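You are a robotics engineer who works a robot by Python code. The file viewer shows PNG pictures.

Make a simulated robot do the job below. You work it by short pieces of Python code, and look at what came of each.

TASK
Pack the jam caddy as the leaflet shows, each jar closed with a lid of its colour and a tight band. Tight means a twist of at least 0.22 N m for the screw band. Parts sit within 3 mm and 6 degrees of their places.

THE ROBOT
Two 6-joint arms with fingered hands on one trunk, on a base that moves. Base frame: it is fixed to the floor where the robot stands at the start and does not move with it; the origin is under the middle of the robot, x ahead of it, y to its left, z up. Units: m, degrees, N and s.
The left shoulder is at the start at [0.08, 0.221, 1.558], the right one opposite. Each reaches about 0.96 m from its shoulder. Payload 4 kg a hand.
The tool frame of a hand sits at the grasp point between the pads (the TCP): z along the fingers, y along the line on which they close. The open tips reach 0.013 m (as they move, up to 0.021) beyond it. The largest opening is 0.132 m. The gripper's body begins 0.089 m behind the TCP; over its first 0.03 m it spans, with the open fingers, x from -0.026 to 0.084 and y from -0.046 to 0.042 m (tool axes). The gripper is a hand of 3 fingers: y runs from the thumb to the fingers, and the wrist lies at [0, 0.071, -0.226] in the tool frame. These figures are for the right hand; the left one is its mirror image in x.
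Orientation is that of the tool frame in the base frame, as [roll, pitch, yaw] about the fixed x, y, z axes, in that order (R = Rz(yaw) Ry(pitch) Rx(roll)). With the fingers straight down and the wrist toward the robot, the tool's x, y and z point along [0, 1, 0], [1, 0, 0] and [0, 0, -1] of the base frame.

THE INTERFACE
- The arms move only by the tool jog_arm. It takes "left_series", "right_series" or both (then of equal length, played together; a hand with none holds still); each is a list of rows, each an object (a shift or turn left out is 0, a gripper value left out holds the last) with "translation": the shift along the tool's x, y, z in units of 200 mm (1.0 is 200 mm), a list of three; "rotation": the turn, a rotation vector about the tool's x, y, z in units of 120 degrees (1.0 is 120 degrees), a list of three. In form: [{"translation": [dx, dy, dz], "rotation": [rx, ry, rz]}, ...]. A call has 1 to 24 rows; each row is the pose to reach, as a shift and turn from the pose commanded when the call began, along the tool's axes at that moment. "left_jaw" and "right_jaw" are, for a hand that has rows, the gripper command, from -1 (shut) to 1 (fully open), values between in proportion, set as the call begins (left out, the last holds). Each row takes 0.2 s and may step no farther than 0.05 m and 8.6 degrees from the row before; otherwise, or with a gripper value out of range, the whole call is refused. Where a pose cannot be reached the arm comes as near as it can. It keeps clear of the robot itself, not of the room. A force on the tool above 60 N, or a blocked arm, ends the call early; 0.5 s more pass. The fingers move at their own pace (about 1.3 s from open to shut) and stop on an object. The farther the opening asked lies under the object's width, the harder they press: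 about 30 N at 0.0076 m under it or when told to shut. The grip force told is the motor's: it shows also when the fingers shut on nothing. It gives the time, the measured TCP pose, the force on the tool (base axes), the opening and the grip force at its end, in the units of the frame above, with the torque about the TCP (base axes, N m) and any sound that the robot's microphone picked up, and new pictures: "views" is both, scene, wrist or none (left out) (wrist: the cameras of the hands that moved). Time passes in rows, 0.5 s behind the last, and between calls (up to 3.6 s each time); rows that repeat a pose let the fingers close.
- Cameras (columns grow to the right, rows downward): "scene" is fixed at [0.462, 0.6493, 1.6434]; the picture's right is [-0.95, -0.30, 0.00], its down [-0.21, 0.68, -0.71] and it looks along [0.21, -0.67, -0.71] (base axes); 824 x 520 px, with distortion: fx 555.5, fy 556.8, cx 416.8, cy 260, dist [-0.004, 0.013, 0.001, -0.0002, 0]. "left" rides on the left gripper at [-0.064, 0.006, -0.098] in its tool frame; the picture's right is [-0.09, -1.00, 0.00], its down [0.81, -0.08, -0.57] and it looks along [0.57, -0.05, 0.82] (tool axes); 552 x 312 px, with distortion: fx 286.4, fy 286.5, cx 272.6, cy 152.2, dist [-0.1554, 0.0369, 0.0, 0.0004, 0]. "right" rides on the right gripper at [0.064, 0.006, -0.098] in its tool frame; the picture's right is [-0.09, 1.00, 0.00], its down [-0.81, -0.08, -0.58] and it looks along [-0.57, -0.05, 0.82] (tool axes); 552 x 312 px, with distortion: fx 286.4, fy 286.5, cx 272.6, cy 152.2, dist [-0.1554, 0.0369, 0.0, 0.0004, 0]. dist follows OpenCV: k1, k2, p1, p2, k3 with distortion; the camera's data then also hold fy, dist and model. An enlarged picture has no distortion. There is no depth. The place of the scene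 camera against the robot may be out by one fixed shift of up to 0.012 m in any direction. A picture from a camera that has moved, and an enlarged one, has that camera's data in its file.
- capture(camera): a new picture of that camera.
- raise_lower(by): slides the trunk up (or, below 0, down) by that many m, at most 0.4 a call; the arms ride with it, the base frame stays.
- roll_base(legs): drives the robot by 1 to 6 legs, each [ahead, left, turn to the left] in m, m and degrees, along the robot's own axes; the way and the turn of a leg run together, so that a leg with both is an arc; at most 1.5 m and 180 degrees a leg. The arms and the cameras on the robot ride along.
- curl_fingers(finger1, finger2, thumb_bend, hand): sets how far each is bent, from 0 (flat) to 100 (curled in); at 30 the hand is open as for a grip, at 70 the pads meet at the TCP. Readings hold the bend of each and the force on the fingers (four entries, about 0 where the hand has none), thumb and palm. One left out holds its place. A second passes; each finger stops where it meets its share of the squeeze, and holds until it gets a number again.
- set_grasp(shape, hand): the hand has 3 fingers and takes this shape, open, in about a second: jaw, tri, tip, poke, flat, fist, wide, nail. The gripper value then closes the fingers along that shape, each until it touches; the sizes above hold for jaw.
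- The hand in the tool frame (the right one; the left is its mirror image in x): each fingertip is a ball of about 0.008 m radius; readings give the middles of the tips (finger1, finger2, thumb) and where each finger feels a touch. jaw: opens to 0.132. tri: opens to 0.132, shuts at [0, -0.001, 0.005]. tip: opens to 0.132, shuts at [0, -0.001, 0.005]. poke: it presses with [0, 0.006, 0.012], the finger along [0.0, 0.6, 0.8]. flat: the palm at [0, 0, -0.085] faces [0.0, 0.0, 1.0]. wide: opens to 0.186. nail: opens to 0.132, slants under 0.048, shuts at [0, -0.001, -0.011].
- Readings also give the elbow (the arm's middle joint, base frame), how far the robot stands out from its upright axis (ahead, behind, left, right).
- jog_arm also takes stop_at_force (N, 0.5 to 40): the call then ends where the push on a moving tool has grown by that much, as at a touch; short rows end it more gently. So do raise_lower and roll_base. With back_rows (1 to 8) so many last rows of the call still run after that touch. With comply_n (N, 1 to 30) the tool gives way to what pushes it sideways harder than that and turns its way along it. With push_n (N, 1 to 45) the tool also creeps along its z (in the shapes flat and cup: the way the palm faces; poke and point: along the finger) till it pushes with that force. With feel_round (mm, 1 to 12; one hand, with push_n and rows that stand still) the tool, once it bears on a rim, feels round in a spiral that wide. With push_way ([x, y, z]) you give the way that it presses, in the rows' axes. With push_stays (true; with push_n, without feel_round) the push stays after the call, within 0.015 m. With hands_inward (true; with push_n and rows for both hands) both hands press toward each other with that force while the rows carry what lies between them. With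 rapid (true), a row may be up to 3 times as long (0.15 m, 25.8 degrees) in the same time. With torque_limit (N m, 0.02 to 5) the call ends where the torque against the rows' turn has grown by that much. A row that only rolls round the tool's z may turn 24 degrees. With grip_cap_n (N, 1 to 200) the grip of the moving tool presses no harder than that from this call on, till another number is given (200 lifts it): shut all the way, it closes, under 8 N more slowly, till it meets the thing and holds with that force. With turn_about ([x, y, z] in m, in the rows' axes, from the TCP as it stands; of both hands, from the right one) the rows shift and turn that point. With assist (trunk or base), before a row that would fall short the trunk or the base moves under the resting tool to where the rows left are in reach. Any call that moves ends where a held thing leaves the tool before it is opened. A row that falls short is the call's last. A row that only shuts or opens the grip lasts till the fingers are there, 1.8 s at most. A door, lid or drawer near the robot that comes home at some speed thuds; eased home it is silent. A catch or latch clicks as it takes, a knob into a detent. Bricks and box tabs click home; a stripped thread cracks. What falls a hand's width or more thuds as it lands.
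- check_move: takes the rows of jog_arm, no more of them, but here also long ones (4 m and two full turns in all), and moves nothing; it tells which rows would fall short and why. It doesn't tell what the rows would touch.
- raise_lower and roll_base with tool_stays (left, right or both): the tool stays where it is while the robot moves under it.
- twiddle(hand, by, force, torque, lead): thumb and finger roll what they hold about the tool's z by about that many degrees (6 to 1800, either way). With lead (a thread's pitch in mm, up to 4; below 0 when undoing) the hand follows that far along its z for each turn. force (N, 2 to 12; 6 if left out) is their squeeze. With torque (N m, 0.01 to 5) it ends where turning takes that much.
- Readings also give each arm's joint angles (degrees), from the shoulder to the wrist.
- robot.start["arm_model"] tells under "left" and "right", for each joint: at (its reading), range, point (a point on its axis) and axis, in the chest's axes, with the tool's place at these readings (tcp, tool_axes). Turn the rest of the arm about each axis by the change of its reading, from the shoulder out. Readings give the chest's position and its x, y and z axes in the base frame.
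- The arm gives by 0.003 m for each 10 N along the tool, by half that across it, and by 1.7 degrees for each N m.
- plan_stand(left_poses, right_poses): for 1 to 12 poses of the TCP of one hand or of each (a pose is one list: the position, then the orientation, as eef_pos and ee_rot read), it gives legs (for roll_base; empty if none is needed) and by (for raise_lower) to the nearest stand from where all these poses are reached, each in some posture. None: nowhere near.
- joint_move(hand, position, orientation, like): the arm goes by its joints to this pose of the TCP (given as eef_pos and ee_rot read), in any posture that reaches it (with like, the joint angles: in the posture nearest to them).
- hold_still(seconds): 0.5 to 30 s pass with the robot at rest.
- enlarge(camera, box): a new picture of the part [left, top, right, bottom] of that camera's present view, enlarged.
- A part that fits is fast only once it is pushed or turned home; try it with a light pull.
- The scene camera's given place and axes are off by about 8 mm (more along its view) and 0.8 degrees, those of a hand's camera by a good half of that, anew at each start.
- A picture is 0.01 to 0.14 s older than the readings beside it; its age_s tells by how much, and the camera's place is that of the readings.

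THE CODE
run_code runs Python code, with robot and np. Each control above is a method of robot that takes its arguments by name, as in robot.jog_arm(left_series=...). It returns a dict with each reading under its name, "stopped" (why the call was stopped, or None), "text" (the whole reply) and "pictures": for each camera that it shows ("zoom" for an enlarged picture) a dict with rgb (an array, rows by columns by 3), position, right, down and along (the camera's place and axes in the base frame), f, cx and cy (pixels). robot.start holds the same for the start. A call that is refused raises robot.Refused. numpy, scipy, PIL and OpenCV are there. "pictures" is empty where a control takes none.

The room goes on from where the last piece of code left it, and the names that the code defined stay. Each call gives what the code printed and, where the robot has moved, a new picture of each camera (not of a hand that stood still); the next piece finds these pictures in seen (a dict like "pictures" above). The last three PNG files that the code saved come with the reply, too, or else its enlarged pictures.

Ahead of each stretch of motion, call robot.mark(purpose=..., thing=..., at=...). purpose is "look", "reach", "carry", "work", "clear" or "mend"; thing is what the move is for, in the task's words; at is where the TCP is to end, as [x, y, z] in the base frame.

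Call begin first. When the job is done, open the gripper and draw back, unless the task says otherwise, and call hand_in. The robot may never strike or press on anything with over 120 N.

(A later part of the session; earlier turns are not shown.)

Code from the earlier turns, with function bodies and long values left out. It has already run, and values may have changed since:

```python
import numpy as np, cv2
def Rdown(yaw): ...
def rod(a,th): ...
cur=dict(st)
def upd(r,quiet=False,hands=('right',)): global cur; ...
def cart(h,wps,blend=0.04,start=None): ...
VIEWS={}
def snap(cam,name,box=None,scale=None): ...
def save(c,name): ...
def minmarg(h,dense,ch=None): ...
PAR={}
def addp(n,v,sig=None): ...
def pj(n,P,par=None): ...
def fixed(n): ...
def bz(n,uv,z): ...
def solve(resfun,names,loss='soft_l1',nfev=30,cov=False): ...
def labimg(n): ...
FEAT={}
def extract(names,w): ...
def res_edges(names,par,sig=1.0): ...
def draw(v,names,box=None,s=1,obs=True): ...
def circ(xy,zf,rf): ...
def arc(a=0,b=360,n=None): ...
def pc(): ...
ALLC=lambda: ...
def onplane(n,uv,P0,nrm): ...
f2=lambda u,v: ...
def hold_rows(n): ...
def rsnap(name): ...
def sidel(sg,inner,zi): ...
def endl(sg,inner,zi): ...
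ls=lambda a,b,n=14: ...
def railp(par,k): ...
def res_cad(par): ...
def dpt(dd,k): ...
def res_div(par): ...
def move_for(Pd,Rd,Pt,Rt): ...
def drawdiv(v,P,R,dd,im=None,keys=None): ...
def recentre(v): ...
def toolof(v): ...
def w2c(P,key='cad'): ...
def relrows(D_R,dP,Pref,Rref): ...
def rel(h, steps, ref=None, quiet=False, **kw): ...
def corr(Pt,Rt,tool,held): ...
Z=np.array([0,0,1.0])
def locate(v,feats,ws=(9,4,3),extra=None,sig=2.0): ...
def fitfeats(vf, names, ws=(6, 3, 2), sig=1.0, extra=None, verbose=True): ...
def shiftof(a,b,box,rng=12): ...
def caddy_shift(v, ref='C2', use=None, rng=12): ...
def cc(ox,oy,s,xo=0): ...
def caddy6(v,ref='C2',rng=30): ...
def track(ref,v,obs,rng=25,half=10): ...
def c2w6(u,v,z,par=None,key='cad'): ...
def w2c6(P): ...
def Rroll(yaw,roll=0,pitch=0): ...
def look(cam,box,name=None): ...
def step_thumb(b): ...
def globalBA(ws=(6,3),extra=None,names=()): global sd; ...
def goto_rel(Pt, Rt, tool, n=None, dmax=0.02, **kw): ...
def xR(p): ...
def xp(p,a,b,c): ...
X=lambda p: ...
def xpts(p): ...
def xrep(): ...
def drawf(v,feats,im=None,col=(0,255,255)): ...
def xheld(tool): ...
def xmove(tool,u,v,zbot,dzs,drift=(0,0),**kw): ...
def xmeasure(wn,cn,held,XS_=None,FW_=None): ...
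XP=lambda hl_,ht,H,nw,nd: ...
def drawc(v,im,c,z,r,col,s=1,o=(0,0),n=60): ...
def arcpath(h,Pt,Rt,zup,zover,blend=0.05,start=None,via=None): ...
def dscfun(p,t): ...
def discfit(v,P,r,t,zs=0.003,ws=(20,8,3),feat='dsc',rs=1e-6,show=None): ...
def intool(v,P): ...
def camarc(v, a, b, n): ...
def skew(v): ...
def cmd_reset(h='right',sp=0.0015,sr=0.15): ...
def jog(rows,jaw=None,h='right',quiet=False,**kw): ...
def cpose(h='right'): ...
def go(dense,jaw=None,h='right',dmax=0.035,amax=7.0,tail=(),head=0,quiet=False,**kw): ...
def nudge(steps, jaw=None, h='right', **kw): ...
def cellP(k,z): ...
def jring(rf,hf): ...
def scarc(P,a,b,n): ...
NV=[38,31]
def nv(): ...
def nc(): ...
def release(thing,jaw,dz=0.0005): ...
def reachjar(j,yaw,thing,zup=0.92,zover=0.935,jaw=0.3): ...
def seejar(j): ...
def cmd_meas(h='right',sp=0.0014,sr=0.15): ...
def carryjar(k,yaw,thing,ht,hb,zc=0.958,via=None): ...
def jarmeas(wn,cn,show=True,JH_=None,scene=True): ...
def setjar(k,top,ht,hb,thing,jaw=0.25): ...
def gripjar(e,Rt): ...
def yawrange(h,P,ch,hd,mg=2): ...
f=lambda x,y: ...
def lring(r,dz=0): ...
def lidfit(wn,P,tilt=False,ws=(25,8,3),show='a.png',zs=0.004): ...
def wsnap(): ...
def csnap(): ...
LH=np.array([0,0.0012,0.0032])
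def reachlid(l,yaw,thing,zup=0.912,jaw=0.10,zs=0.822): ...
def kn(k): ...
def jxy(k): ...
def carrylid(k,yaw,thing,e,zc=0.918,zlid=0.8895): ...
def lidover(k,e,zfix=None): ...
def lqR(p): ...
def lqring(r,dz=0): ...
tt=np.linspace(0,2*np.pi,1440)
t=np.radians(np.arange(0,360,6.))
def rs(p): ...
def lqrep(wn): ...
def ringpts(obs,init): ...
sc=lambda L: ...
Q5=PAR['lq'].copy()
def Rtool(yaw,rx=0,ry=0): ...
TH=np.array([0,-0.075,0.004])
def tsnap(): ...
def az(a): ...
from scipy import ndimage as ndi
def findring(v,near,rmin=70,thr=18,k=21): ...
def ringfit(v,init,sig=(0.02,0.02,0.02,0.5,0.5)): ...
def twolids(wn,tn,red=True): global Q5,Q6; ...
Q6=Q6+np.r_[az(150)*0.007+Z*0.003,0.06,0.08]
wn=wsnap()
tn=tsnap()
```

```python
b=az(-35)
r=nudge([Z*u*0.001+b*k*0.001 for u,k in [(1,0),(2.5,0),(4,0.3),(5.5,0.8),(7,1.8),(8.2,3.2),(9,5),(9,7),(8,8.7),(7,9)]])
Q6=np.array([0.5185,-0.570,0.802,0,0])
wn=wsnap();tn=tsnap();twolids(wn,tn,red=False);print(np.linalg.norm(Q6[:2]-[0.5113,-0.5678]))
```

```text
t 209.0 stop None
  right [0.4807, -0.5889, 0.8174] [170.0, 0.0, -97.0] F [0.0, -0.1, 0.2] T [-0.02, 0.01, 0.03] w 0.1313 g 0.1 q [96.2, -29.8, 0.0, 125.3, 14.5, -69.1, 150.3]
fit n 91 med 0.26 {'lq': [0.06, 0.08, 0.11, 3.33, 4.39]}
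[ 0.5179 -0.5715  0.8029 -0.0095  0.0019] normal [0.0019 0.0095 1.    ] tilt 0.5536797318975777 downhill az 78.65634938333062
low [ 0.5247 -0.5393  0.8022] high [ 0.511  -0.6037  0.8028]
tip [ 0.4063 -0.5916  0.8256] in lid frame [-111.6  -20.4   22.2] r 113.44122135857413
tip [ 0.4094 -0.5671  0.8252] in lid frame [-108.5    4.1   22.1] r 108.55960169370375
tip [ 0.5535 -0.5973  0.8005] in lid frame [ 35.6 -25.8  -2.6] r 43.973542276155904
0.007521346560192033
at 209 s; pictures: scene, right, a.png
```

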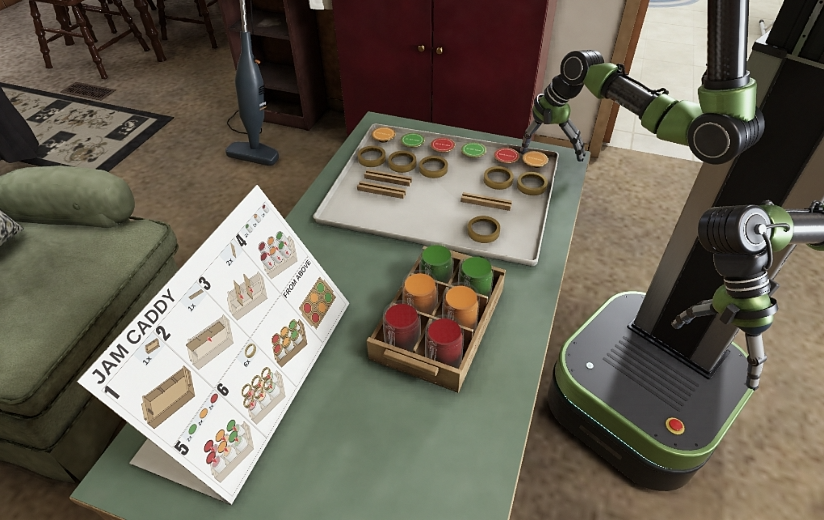

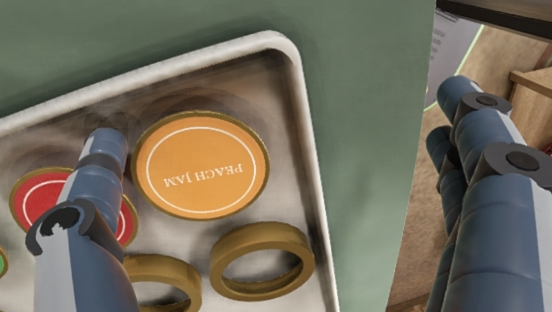

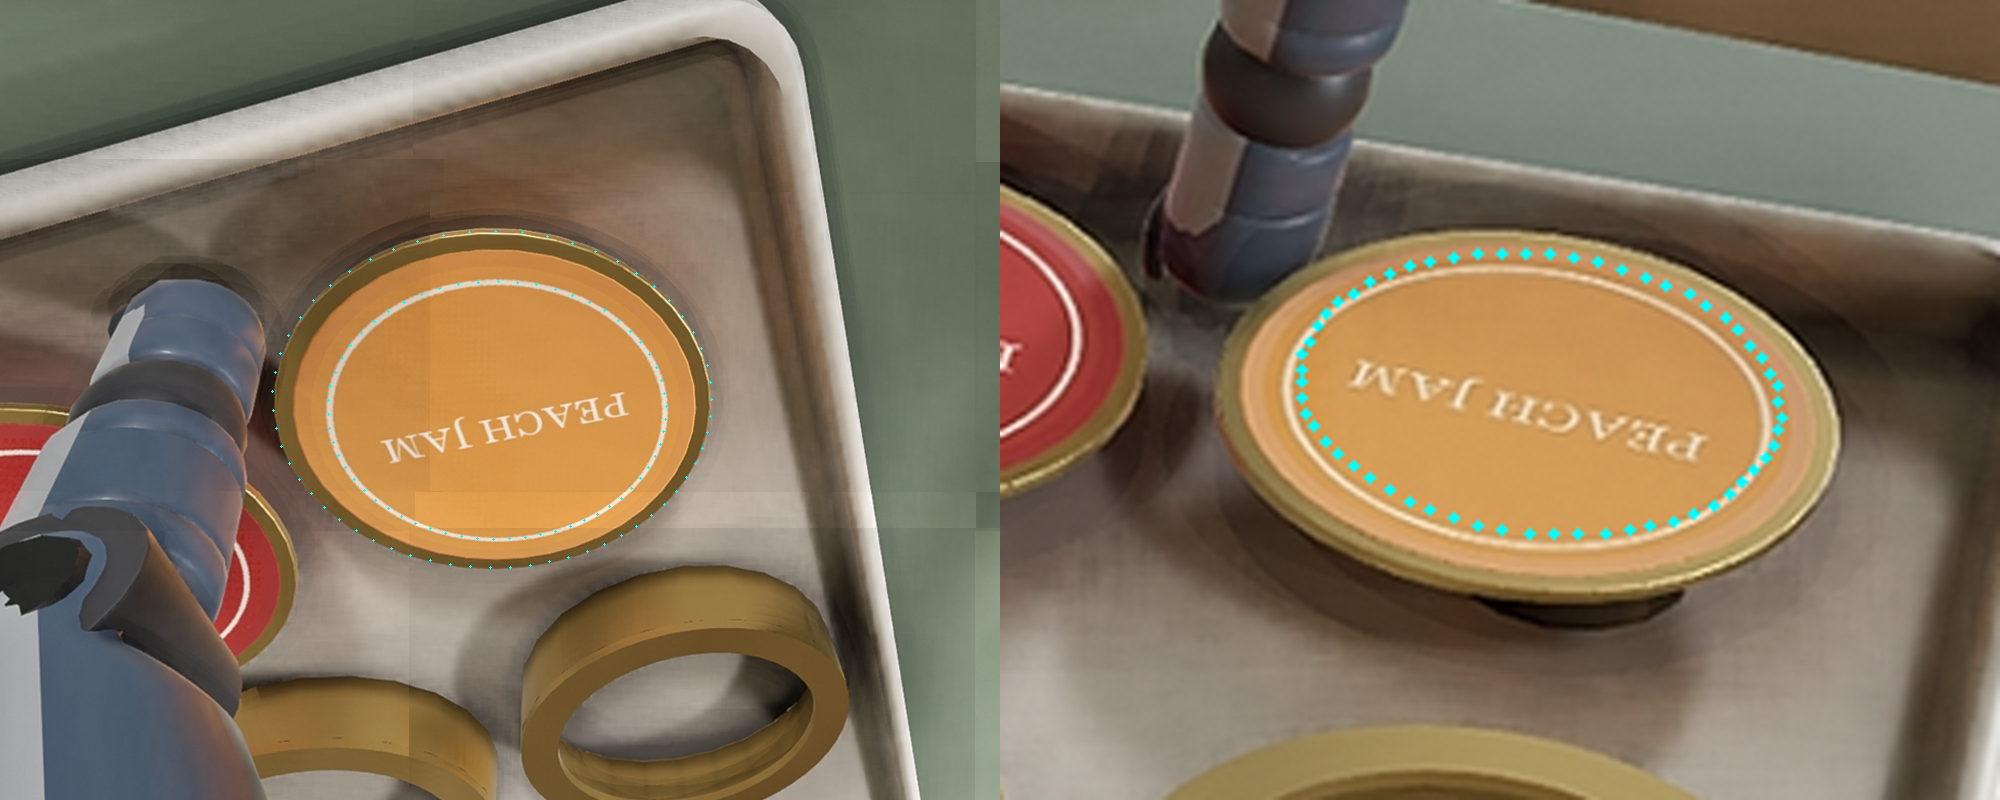

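```python
addp('lq',[0.519,-0.571,0.8021,0,0],[0.01,0.01,0.0002,0.002,0.002]);fitfeats({wn:{'Qw':t},tn:{'Qw':t}},['lq','v_'+wn],ws=(12,6,3),sig=2);Q6=PAR['lq'].copy();lqrep(wn)
tool=toolof(wn);th=tool[0]+tool[1]@TH
c0=Q6[:3]*[1,1,0];goal=np.array([0.5135,-0.5632,0]);dirv=(goal-c0)/np.linalg.norm(goal-c0);print(np.degrees(np.arctan2(dirv[1],dirv[0])))
dirv=az(130);L=float((goal-c0)@dirv)
zt=0.7975*Z
pts=[c0-az(137)*0.0437+zt+Z*0.001,c0-dirv*0.0432+zt]+[c0-dirv*(0.0415-s)+zt for s in np.linspace(0.001,L-0.0005,5)]
print(np.round(pts,4),th)
r=nudge([p-th for p in pts],stop_at_force=3)
Q6=np.r_[goal[:2],0.8021,0,0]
wn=wsnap();tn=tsnap();twolids(wn,tn,red=False)
```

```text
fit n 120 med 0.27 {'lq': [0.17, 0.29, 0.16, 1.85, 1.89]}
[ 0.5188 -0.5702  0.8019  0.0005  0.0003] normal [ 0.0003 -0.0005  1.    ] tilt 0.03337825943202808 downhill az -62.432578035072424
low [ 0.5353 -0.5987  0.8015] high [ 0.5024 -0.5417  0.8016]
tip [ 0.4068 -0.591   0.8255] in lid frame [-112.   -20.8   23.5] r 113.91023810690675
tip [ 0.4099 -0.5665  0.8251] in lid frame [-108.9    3.7   23.1] r 108.94697747195283
tip [ 0.554  -0.5966  0.8005] in lid frame [ 35.2 -26.4  -1.5] r 44.00894244629675
127.1038977199125
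[[ 0.5508 -0.6     0.7985]
 [ 0.5466 -0.6033  0.7975]
 [ 0.5448 -0.6012  0.7975]
 [ 0.5437 -0.5999  0.7975]
 [ 0.5425 -0.5985  0.7975]
 [ 0.5413 -0.5971  0.7975]
 [ 0.5402 -0.5957  0.7975]] [ 0.5538 -0.5968  0.8004]
t 211.0 stop None
  right [0.4683, -0.5881, 0.8146] [170.0, 0.0, -97.0] F [0.3, -0.5, -0.2] T [-0.01, 0.02, 0.0] w 0.1313 g 0.0 q [98.3, -31.6, 0.0, 125.8, 15.6, -68.4, 147.8]
fit n 120 med 0.29 {'lq': [0.06, 0.07, 0.08, 3.03, 3.96]}
[ 0.5129 -0.5642  0.8016  0.     -0.0044] normal [-0.0044 -0.      1.    ] tilt 0.2546982623752078 downhill az -179.75658404792011
low [ 0.4801 -0.5642  0.8011] high [ 0.5459 -0.5642  0.8014]
tip [ 0.3936 -0.5904  0.8228] in lid frame [-119.3  -26.2   21.6] r 122.09950928198617
tip [ 0.3967 -0.5659  0.8223] in lid frame [-116.1   -1.7   21.2] r 116.14726410601962
tip [ 0.5408 -0.5961  0.7976] in lid frame [ 27.8 -31.9  -4.1] r 42.31369664677499
at 211 s; pictures: scene, right, a.png
```

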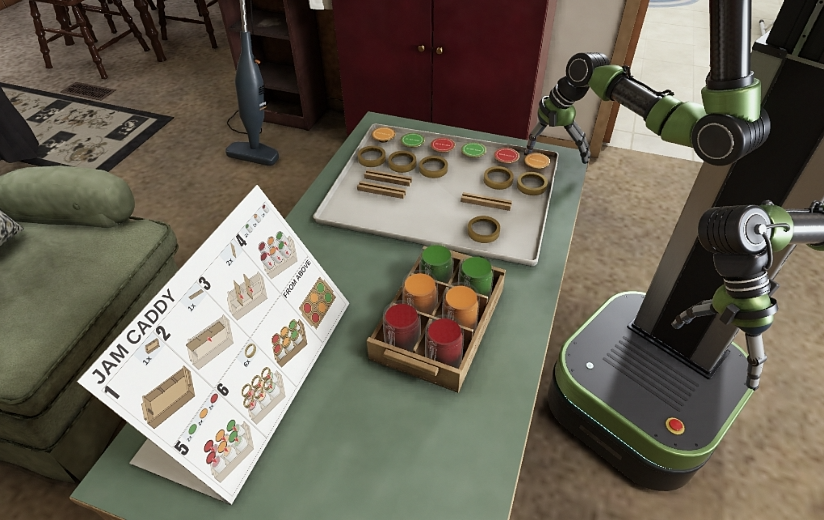

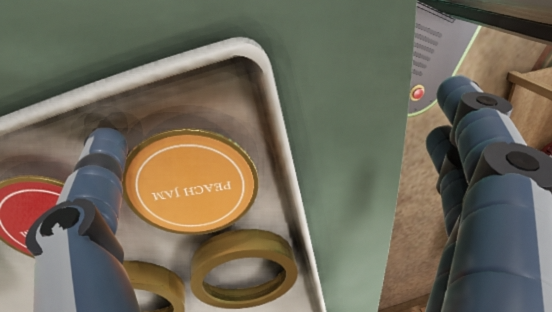

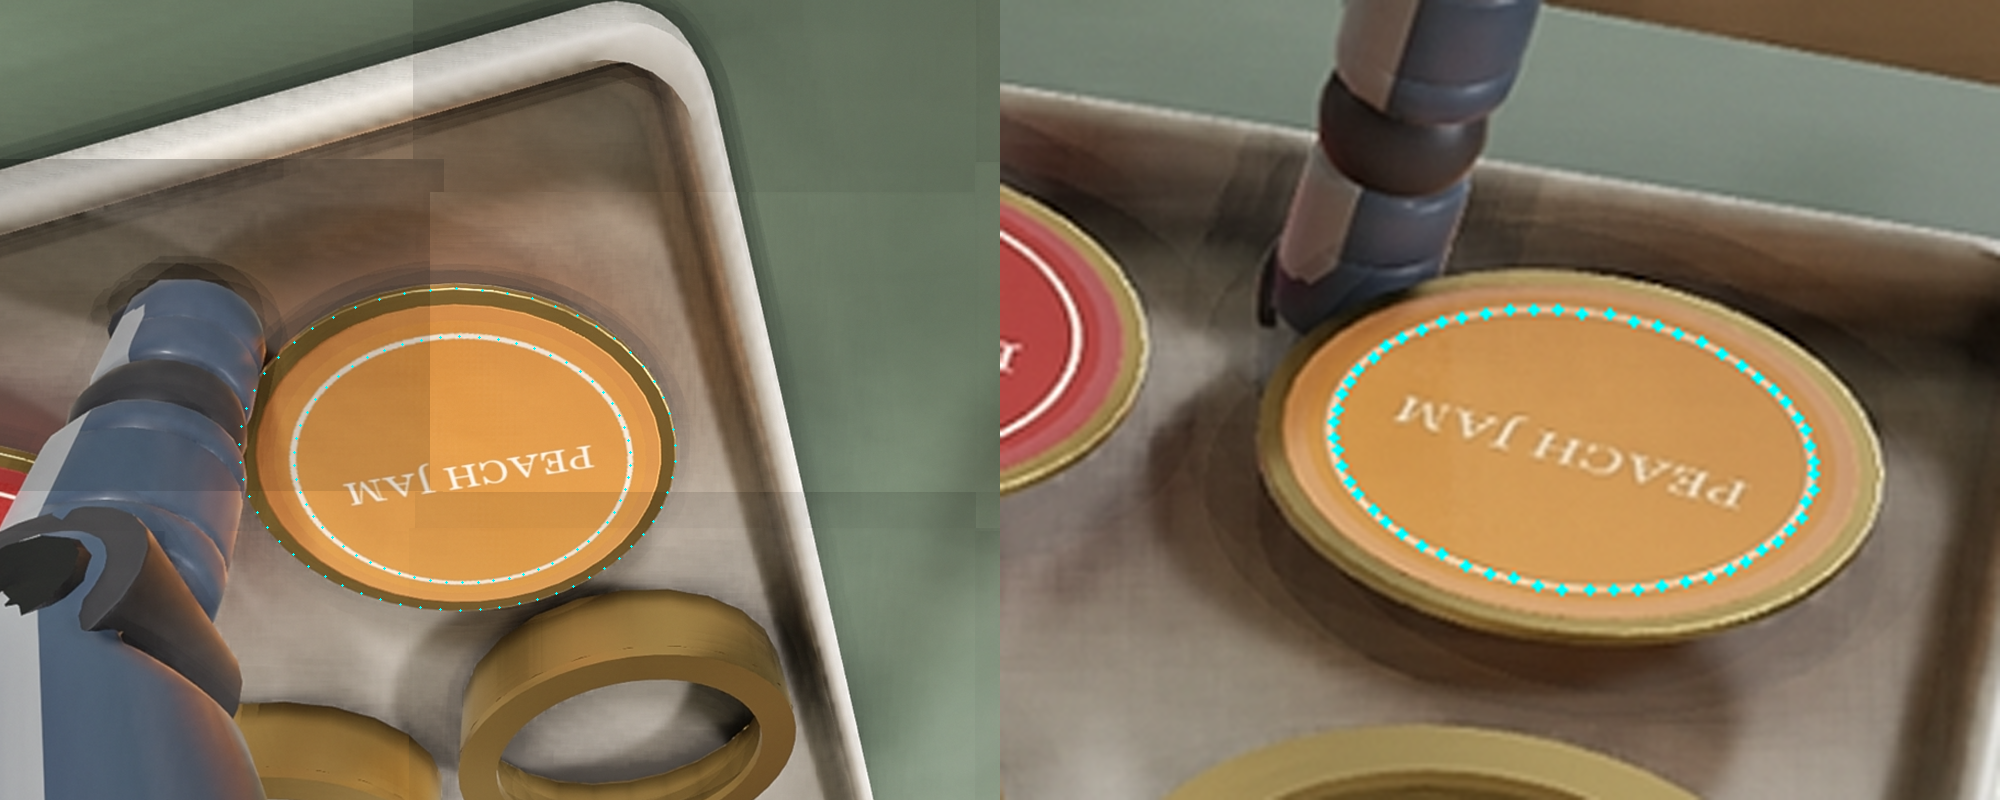

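```python
PAR['l6']=Q6[:2].copy();PAR['l5']=Q5[:2].copy()
P0,R0=cpose();Rt=Rdown(-48);Pt=np.r_[PAR['l4']+[0,-0.0005],0.822]-Rt@np.r_[LH[:2],0]
robot.mark(purpose='reach',thing='green lid',at=[float(x) for x in np.r_[Pt[:2],0.80]])
b=az(-50)
r=nudge([b*0.002,b*0.003+Z*0.003,b*0.003+Z*0.012,b*0.003+Z*0.024])
P0,R0=cpose()
dense=cart('right',[(np.r_[Pt[:2],0.842],Rt),(Pt,Rt)],blend=0.015,start=(P0,R0));print(minmarg('right',dense),min((P+R@TH)[2] for P,R in dense))
go(dense,jaw=0.15)
wn=wsnap();e=lidfit(wn,np.r_[PAR['l4'],0.8021]);print(cur['right_fingertips'])
```

```text
t 212.3 stop None
  right [0.4695, -0.5885, 0.8396] [170.0, 0.0, -97.0] F [-1.3, -0.1, 0.3] T [0.0, 0.0, 0.0] w 0.1313 g 0.1 q [98.4, -31.0, 0.0, 129.7, 15.2, -72.7, 148.9]
9.566105541021557 0.818
t 214.6 stop None
  right [0.6836, -0.5659, 0.821] [179.9, -0.2, -48.3] F [-0.5, 0.1, 0.1] T [0.0, 0.0, -0.01] w 0.0762 g 0.1 q [83.8, -3.0, 0.0, 103.2, 35.6, -81.6, 116.6]
fit n 60 med 0.22 {'lp': [0.04, 0.05, 0.1]}
lid [ 0.6807 -0.5656  0.8025] in tool [-2.2  1.1 18.6] tilt [0. 0.]
[[0.0124, 0.046, 0.0053], [-0.0119, 0.0465, 0.0049], [-0.0002, -0.0468, 0.0039]]
at 215 s; pictures: scene, right, a.png
```

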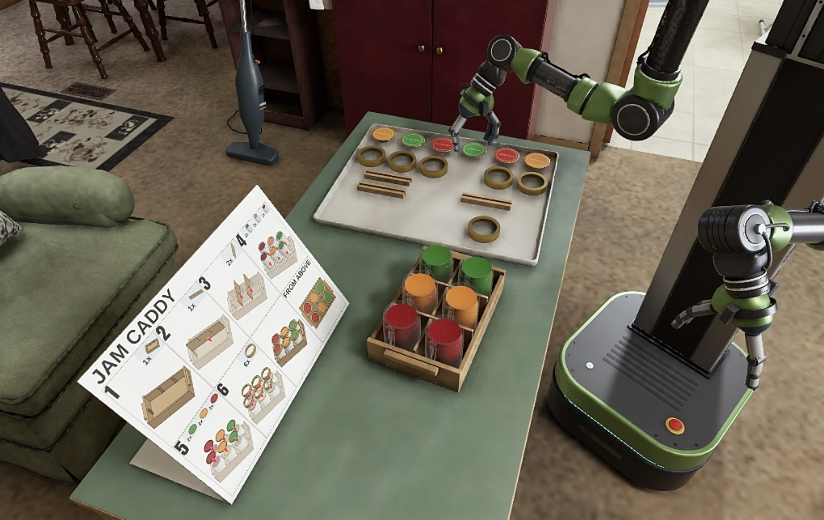

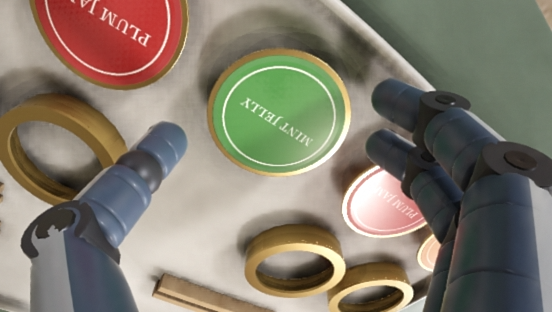

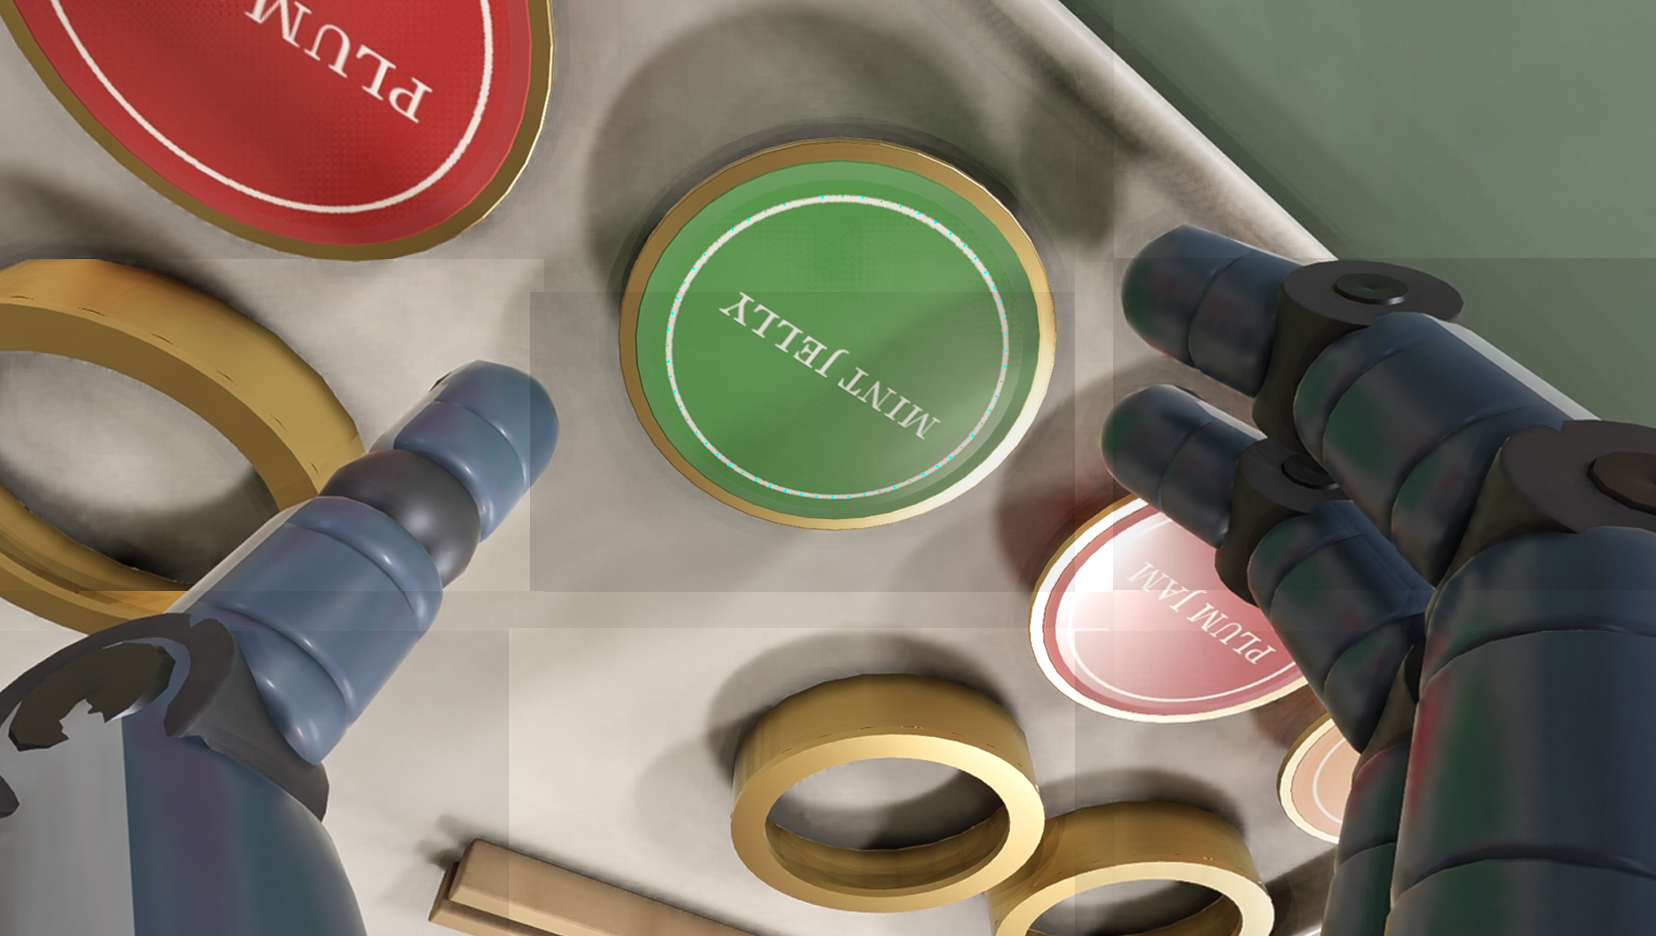

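```python
def downlid(e,Rt,l,ztop=-0.0022,yoff=0.0012):
    d=Rt@np.array([e[0],e[1]-yoff,0]);n=np.linalg.norm(d);d=d*max(n-0.0007,0)/max(n,1e-9)
    dz=e[2]-ztop
    nudge([d*k-Z*dz*f for k,f in ((0.7,0.12),(1,0.32),(1,0.55),(1,0.74),(1,0.87),(1,0.95),(1,1.0))],stop_at_force=3)
    wn=wsnap();e=lidfit(wn,np.r_[PAR[l],0.8021]);print(cur['right_finger forces']);return e
e=downlid(e,toolof(wn)[1],'l4')
```

```text
t 216.4 stop None
  right [0.6802, -0.5646, 0.8011] [180.0, -0.2, -48.0] F [-0.1, 0.8, 0.3] T [-0.04, -0.01, -0.01] w 0.0762 g 0.1 q [83.5, -3.4, 0.0, 100.2, 36.0, -79.0, 114.5]
fit n 60 med 0.36 {'lp': [0.04, 0.04, 0.08]}
lid [ 0.6793 -0.5661  0.8026] in tool [ 0.5  1.6 -1.3] tilt [0. 0.]
[0.0, 0.0, 0.1, 0.0, 0.0, 0.0]
at 216 s; pictures: scene, right, a.png
```

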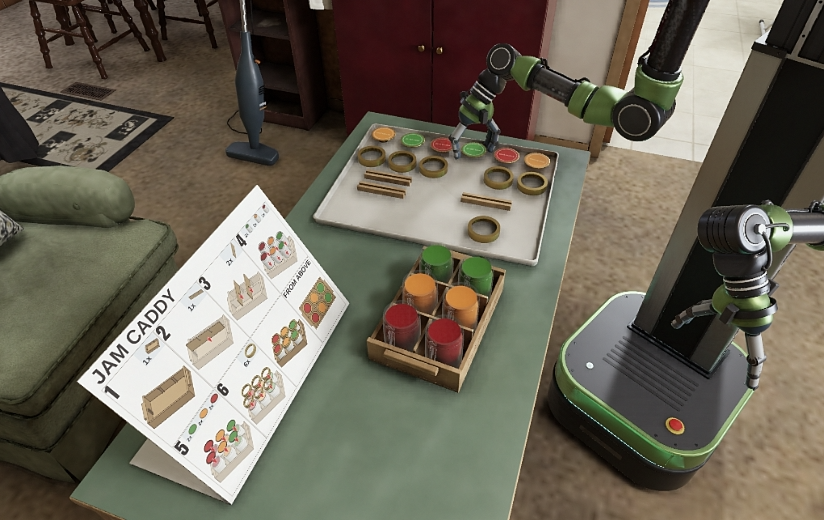

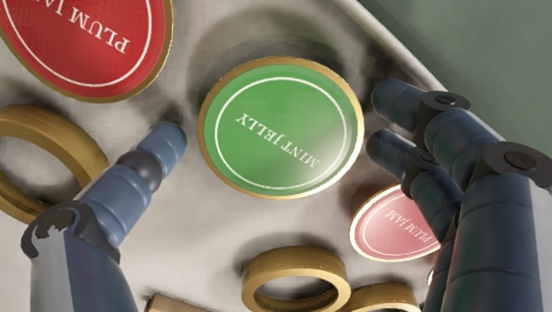

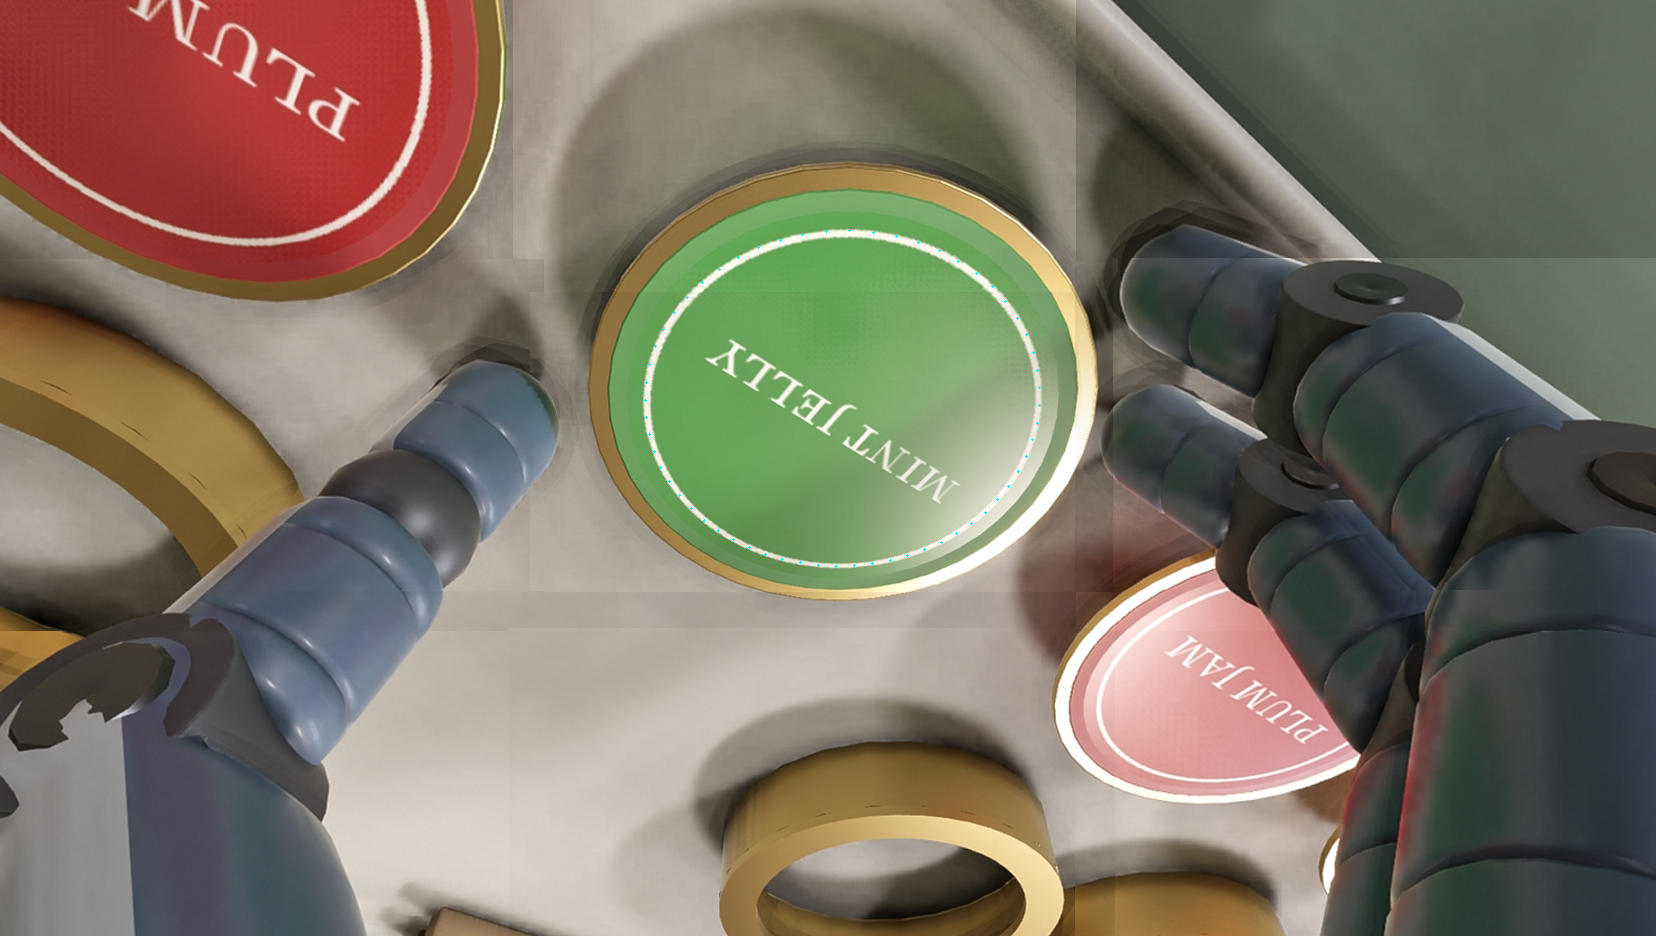

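```python
def fing():
    f=np.array(cur['right_fingertips'])*1000;print('tips',np.round(f[:,1],1),np.round(f[:,2],1),'sum',round(f[:2,1].mean()-f[2,1],1),'forces',cur['right_finger forces'],'touch',cur.get('right_touch') if max(cur['right_finger forces'])>0.3 else '')
r=jog(hold_rows(1),jaw=-0.10,grip_cap_n=2.5);fing()
wn=wsnap();e=lidfit(wn,np.r_[PAR['l4'],0.8021],tilt=True)
upd(robot.hold_still(seconds=1.5));fing()
wn=wsnap();e=lidfit(wn,np.r_[PAR['l4'],0.8021],tilt=True)
```

```text
t 217.6 stop None
  right [0.6803, -0.5646, 0.8011] [180.0, -0.2, -48.0] F [0.5, 0.5, 0.0] T [0.0, -0.02, -0.04] w 0.0553 g 0.8 q [83.6, -3.4, 0.0, 100.2, 36.0, -79.0, 114.5]
tips [ 36.4  35.8 -37.1] [6.  5.9 4.4] sum 73.2 forces [0.0, 0.1, 0.0, 0.0, 0.0, 0.0] touch 
fit n 14 med 0.49 {'lp': [0.09, 0.26, 0.53], 'lt': [18.76, 12.12]}
lid [ 0.6809 -0.5652  0.8026] in tool [ 0.8 -0.2 -1.2] tilt [-1.86  2.27]
t 219.1 stop None
  right [0.6803, -0.5646, 0.8011] [180.0, -0.2, -48.0] F [-0.8, -0.9, 0.9] T [0.01, 0.01, 0.0] w 0.0583 g 0.0 q [83.6, -3.4, 0.0, 100.2, 36.0, -79.0, 114.5]
tips [ 36.4  36.8 -39.3] [6.  5.1 3.4] sum 75.9 forces [0.1, 0.0, 0.0, 0.0, 0.0, 0.0] touch 
fit n 31 med 0.48 {'lp': [0.15, 0.1, 0.27], 'lt': [5.01, 8.79]}
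lid [ 0.6796 -0.5676  0.809 ] in tool [ 1.8  2.4 -7.7] tilt [-0.56 -2.34]
at 219 s; pictures: scene, right, a.png
```

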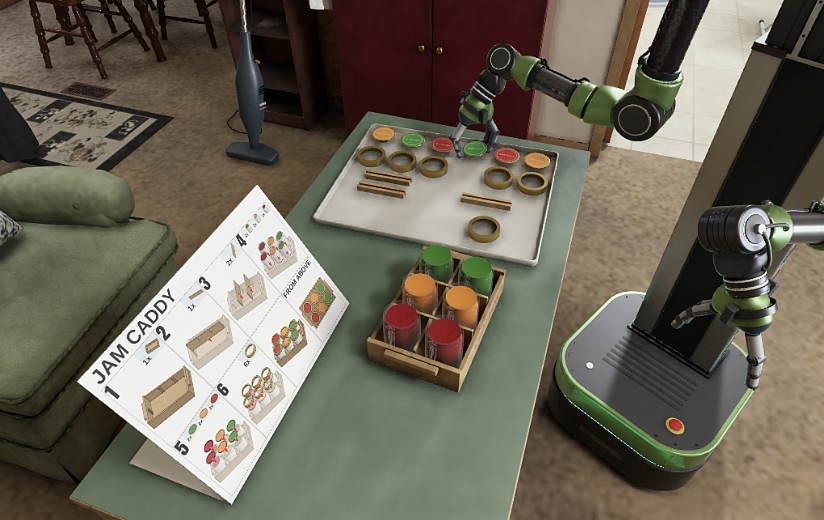

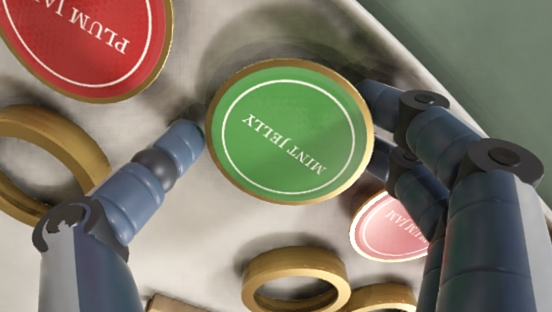

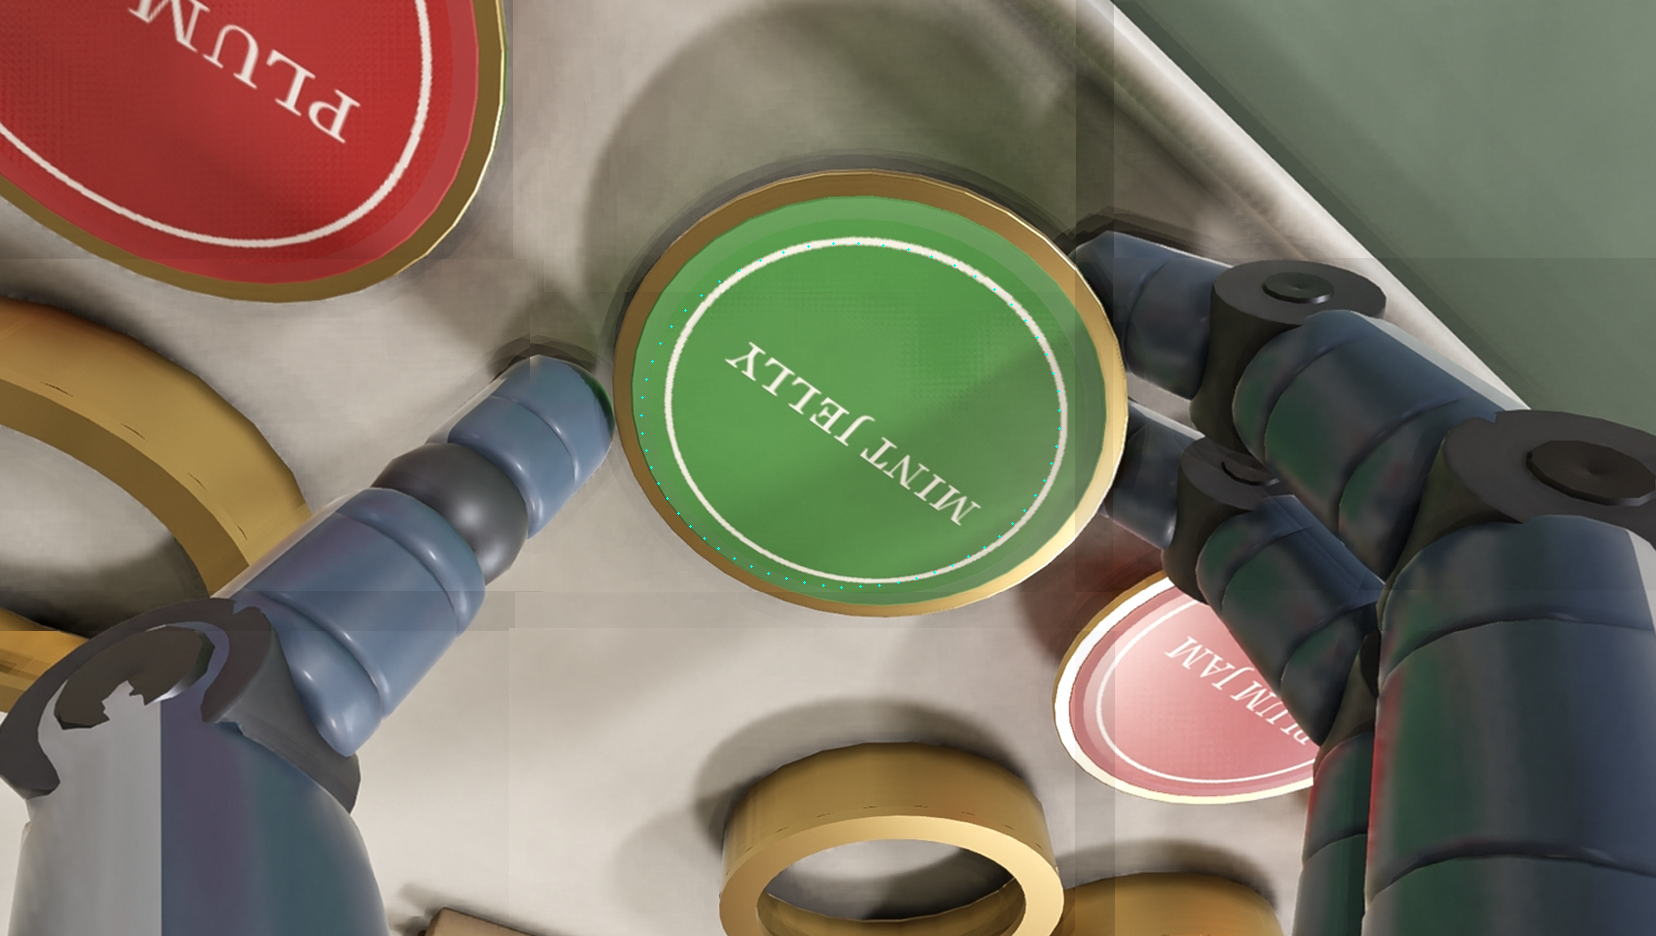

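```python
def lidpose(wn,init,show=True):
    ringfit(wn,init);tool=toolof(wn);e=intool(wn,PAR['lq'][:3]);n=tool[1].T@lqR(PAR)[:,2]
    # height of the rim (tool z) at the three fingers
    zf=lambda x,y:e[2]-(n[0]*(x-e[0])+n[1]*(y-e[1]))/n[2]
    print('lid in tool',np.round(e*1000,1),'tilt about x,y',np.round(np.degrees([np.arctan2(n[1],-n[2]),np.arctan2(n[0],-n[2])]),1),'top z at f1,f2,thumb',np.round([zf(0.01,e[1]+0.031)*1000,zf(-0.01,e[1]+0.031)*1000,zf(0,e[1]-0.033)*1000],1),'world',np.round(PAR['lq'][:3],4))
    if show: save(drawf(wn,{'Qw':t,'Qo':t})[100:800,300:1400],'a.png')
    return e,n
lidpose('WR%d'%(NV[0]-1),np.r_[PAR['l4'],0.805,0,0]);ia=VIEWS['WR%d'%(NV[0]-1)]['rgb'][100:800,300:1400];save(ia,'b.png')
e,n=lidpose(wn,np.r_[PAR['l4'],0.805,0,0])
T=snap('scene','T8',[430,105,520,175]);save(cv2.resize(T['rgb'],None,fx=2.5,fy=2.5,interpolation=cv2.INTER_CUBIC),'c.png')
```

```text
lid in tool [ 0.1  4.3 -4.4] tilt about x,y [-6.4  4.9] top z at f1,f2,thumb [-7.  -8.7 -0.7] world [ 0.677  -0.5677  0.8057]
lid in tool [ 0.1  3.9 -3.7] tilt about x,y [-7.4  1.9] top z at f1,f2,thumb [-7.4 -8.   0.6] world [ 0.6774 -0.5674  0.805 ]
at 219 s; pictures: b.png, a.png, c.png
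```

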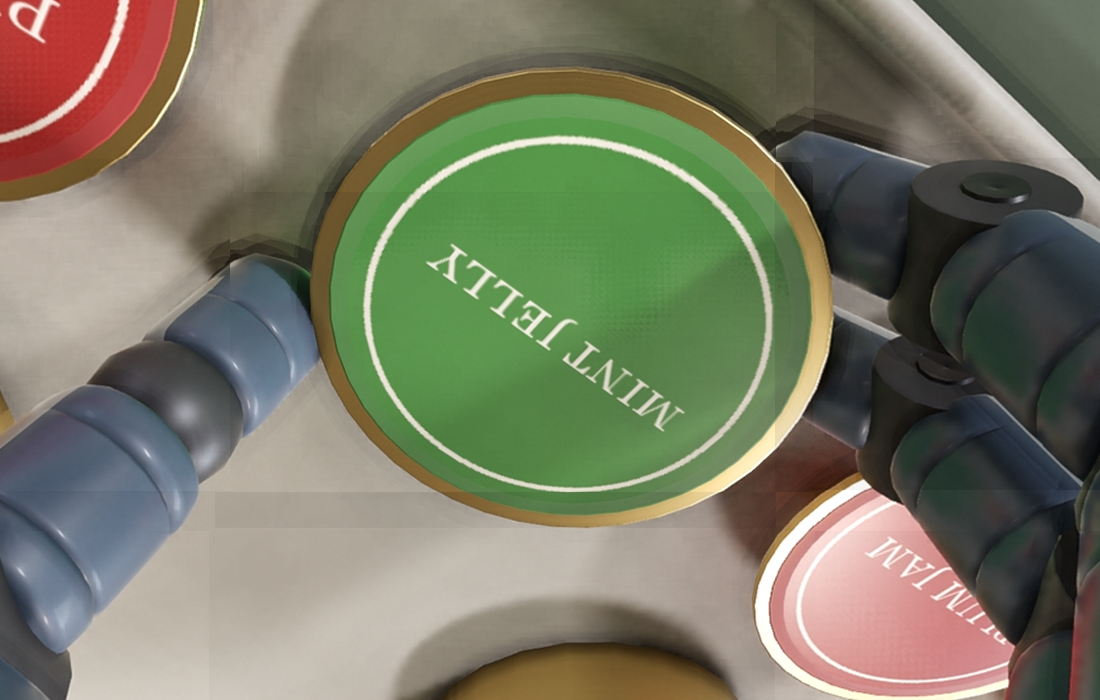

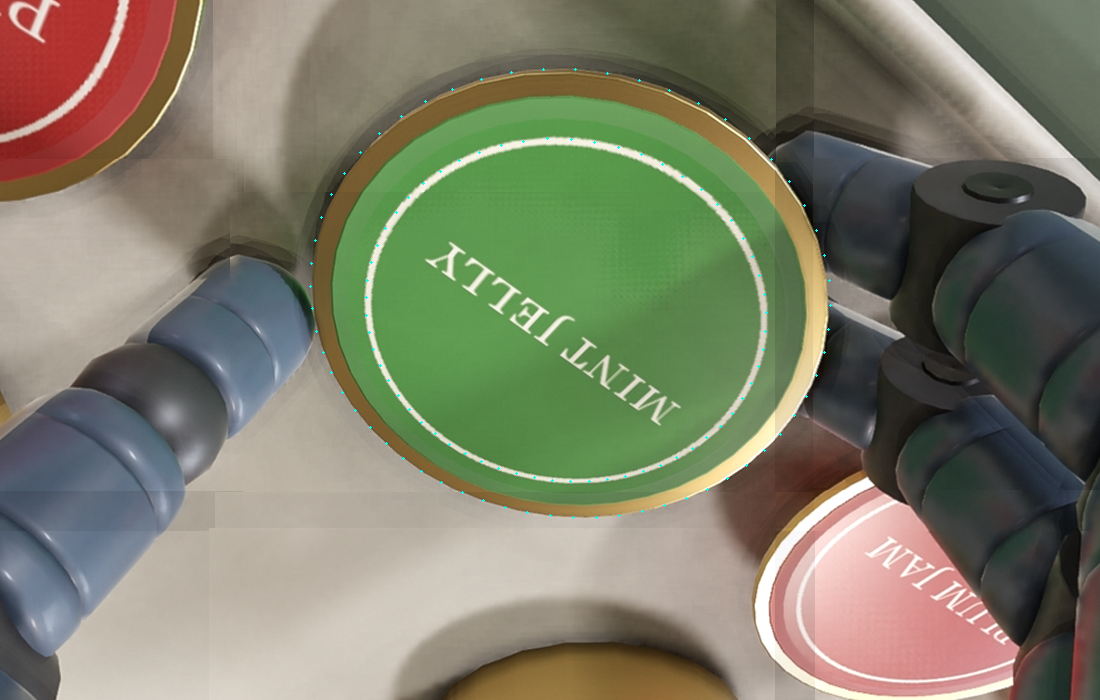

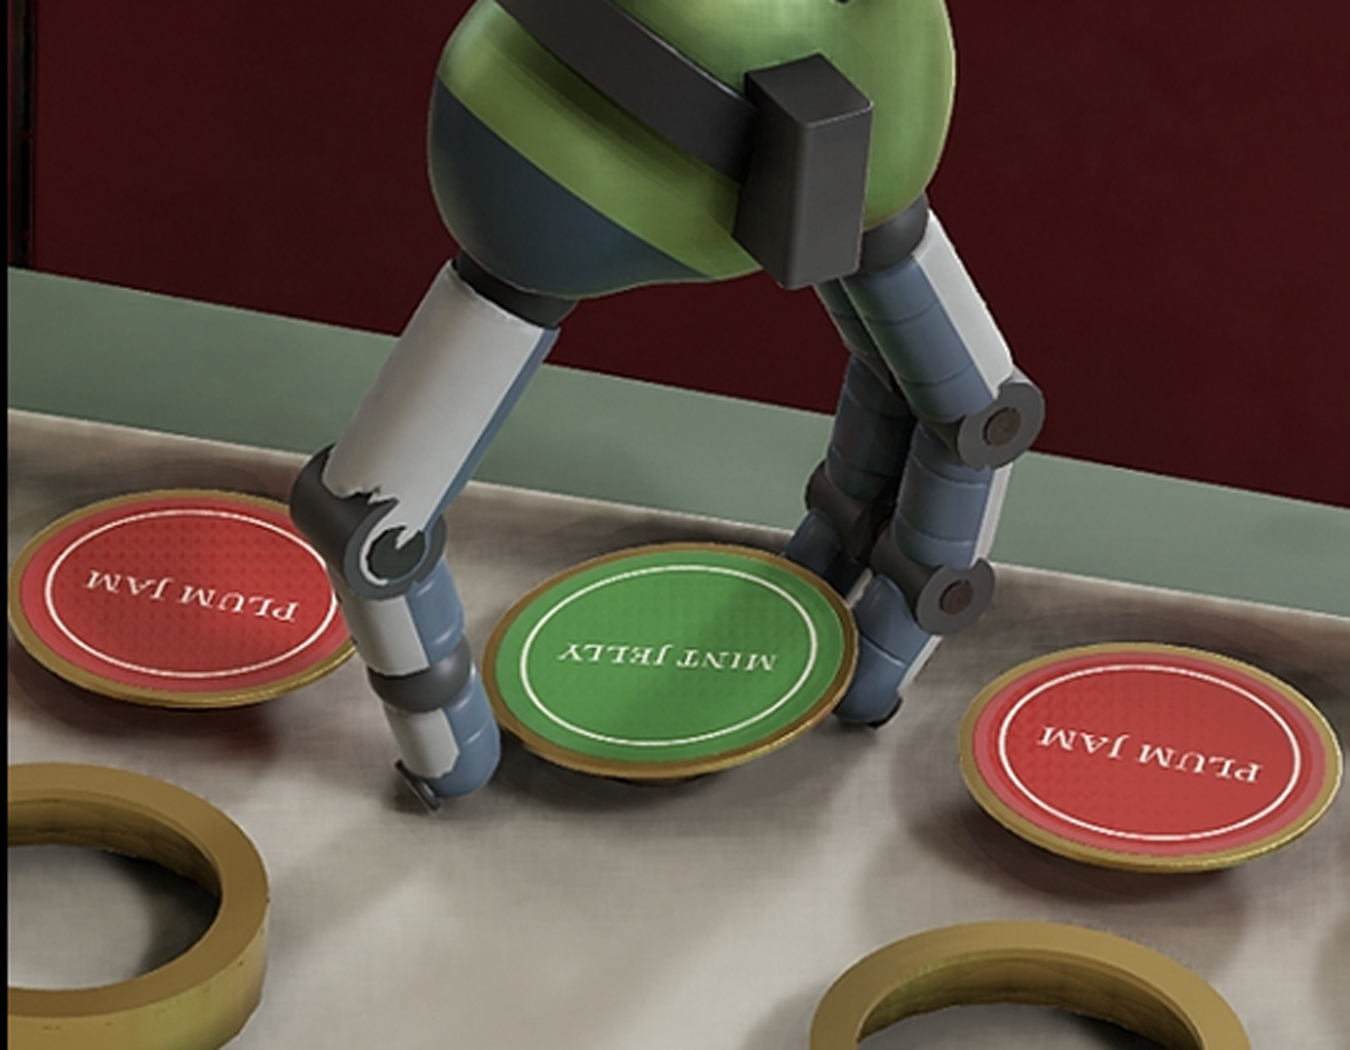

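```python
def toolpt(wn,uv,xo):
    tool=toolof(wn);c=fixed(wn);d=c['right']*(uv[0]-c['cx'])/c['f']+c['down']*(uv[1]-c['cy'])/c['f']+c['along']
    o=tool[1].T@(c['position']-tool[0]);d=tool[1].T@d;return np.round((o+d*(xo-o[0])/d[0])*1000,1)
print('now  thumb mid',toolpt(wn,(455,515),0),'tip',toolpt(wn,(553,415),0),'f1 hinge',toolpt(wn,(1297,288),0.021))
print('w35  thumb mid',toolpt(wn,(592,490),0),'tip',toolpt(wn,(692,402),0),'f1 hinge',toolpt(wn,(1125,294),0.021))
print('w74  thumb mid',toolpt(wn,(402,520),0),'tip',toolpt(wn,(503,422),0),'f1 hinge',toolpt(wn,(1360,288),0.021))
print('w87  thumb mid',toolpt(wn,(368,520),0),'tip',toolpt(wn,(460,425),0),'f1 hinge',toolpt(wn,(1403,290),0.021))
print('shut thumb mid',toolpt(wn,(668,482),0),'f1 hinge',toolpt(wn,(1048,295),0.021))
print(cur['right_bend'])
tool=toolof(wn);im=VIEWS[wn]['rgb'].copy()
for tip,rr in zip(cur['right_fingertips'],(0.008,0.008,0.0087)):
    P=tool[0]+tool[1]@np.array(tip);u=pj(wn,P);c=fixed(wn);dd=np.linalg.norm(P-c['position']);cv2.circle(im,(int(u[0]),int(u[1])),int(c['f']*rr/((P-c['position'])@c['along'])),(0,255,255),1)
save(im[150:700,250:1450],'a.png')
```

```text
now  thumb mid [  0.  -45.2 -15. ] tip [  0.  -38.7   6.3] f1 hinge [ 21.   48.6 -14.9]
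w35  thumb mid [  0.  -29.2 -12. ] tip [ -0.  -19.1   6.9] f1 hinge [ 21.   32.1 -13.1]
w74  thumb mid [  0.  -51.6 -15.3] tip [  0.  -45.5   5.4] f1 hinge [ 21.   54.3 -16. ]
w87  thumb mid [  0.  -56.  -14.8] tip [  0.  -51.7   5.5] f1 hinge [ 21.   57.8 -17.1]
shut thumb mid [  0.  -19.9 -11.5] f1 hinge [ 21.   24.5 -11.9]
[52.0, 52.0, 52.0]
at 219 s; pictures: a.png
```

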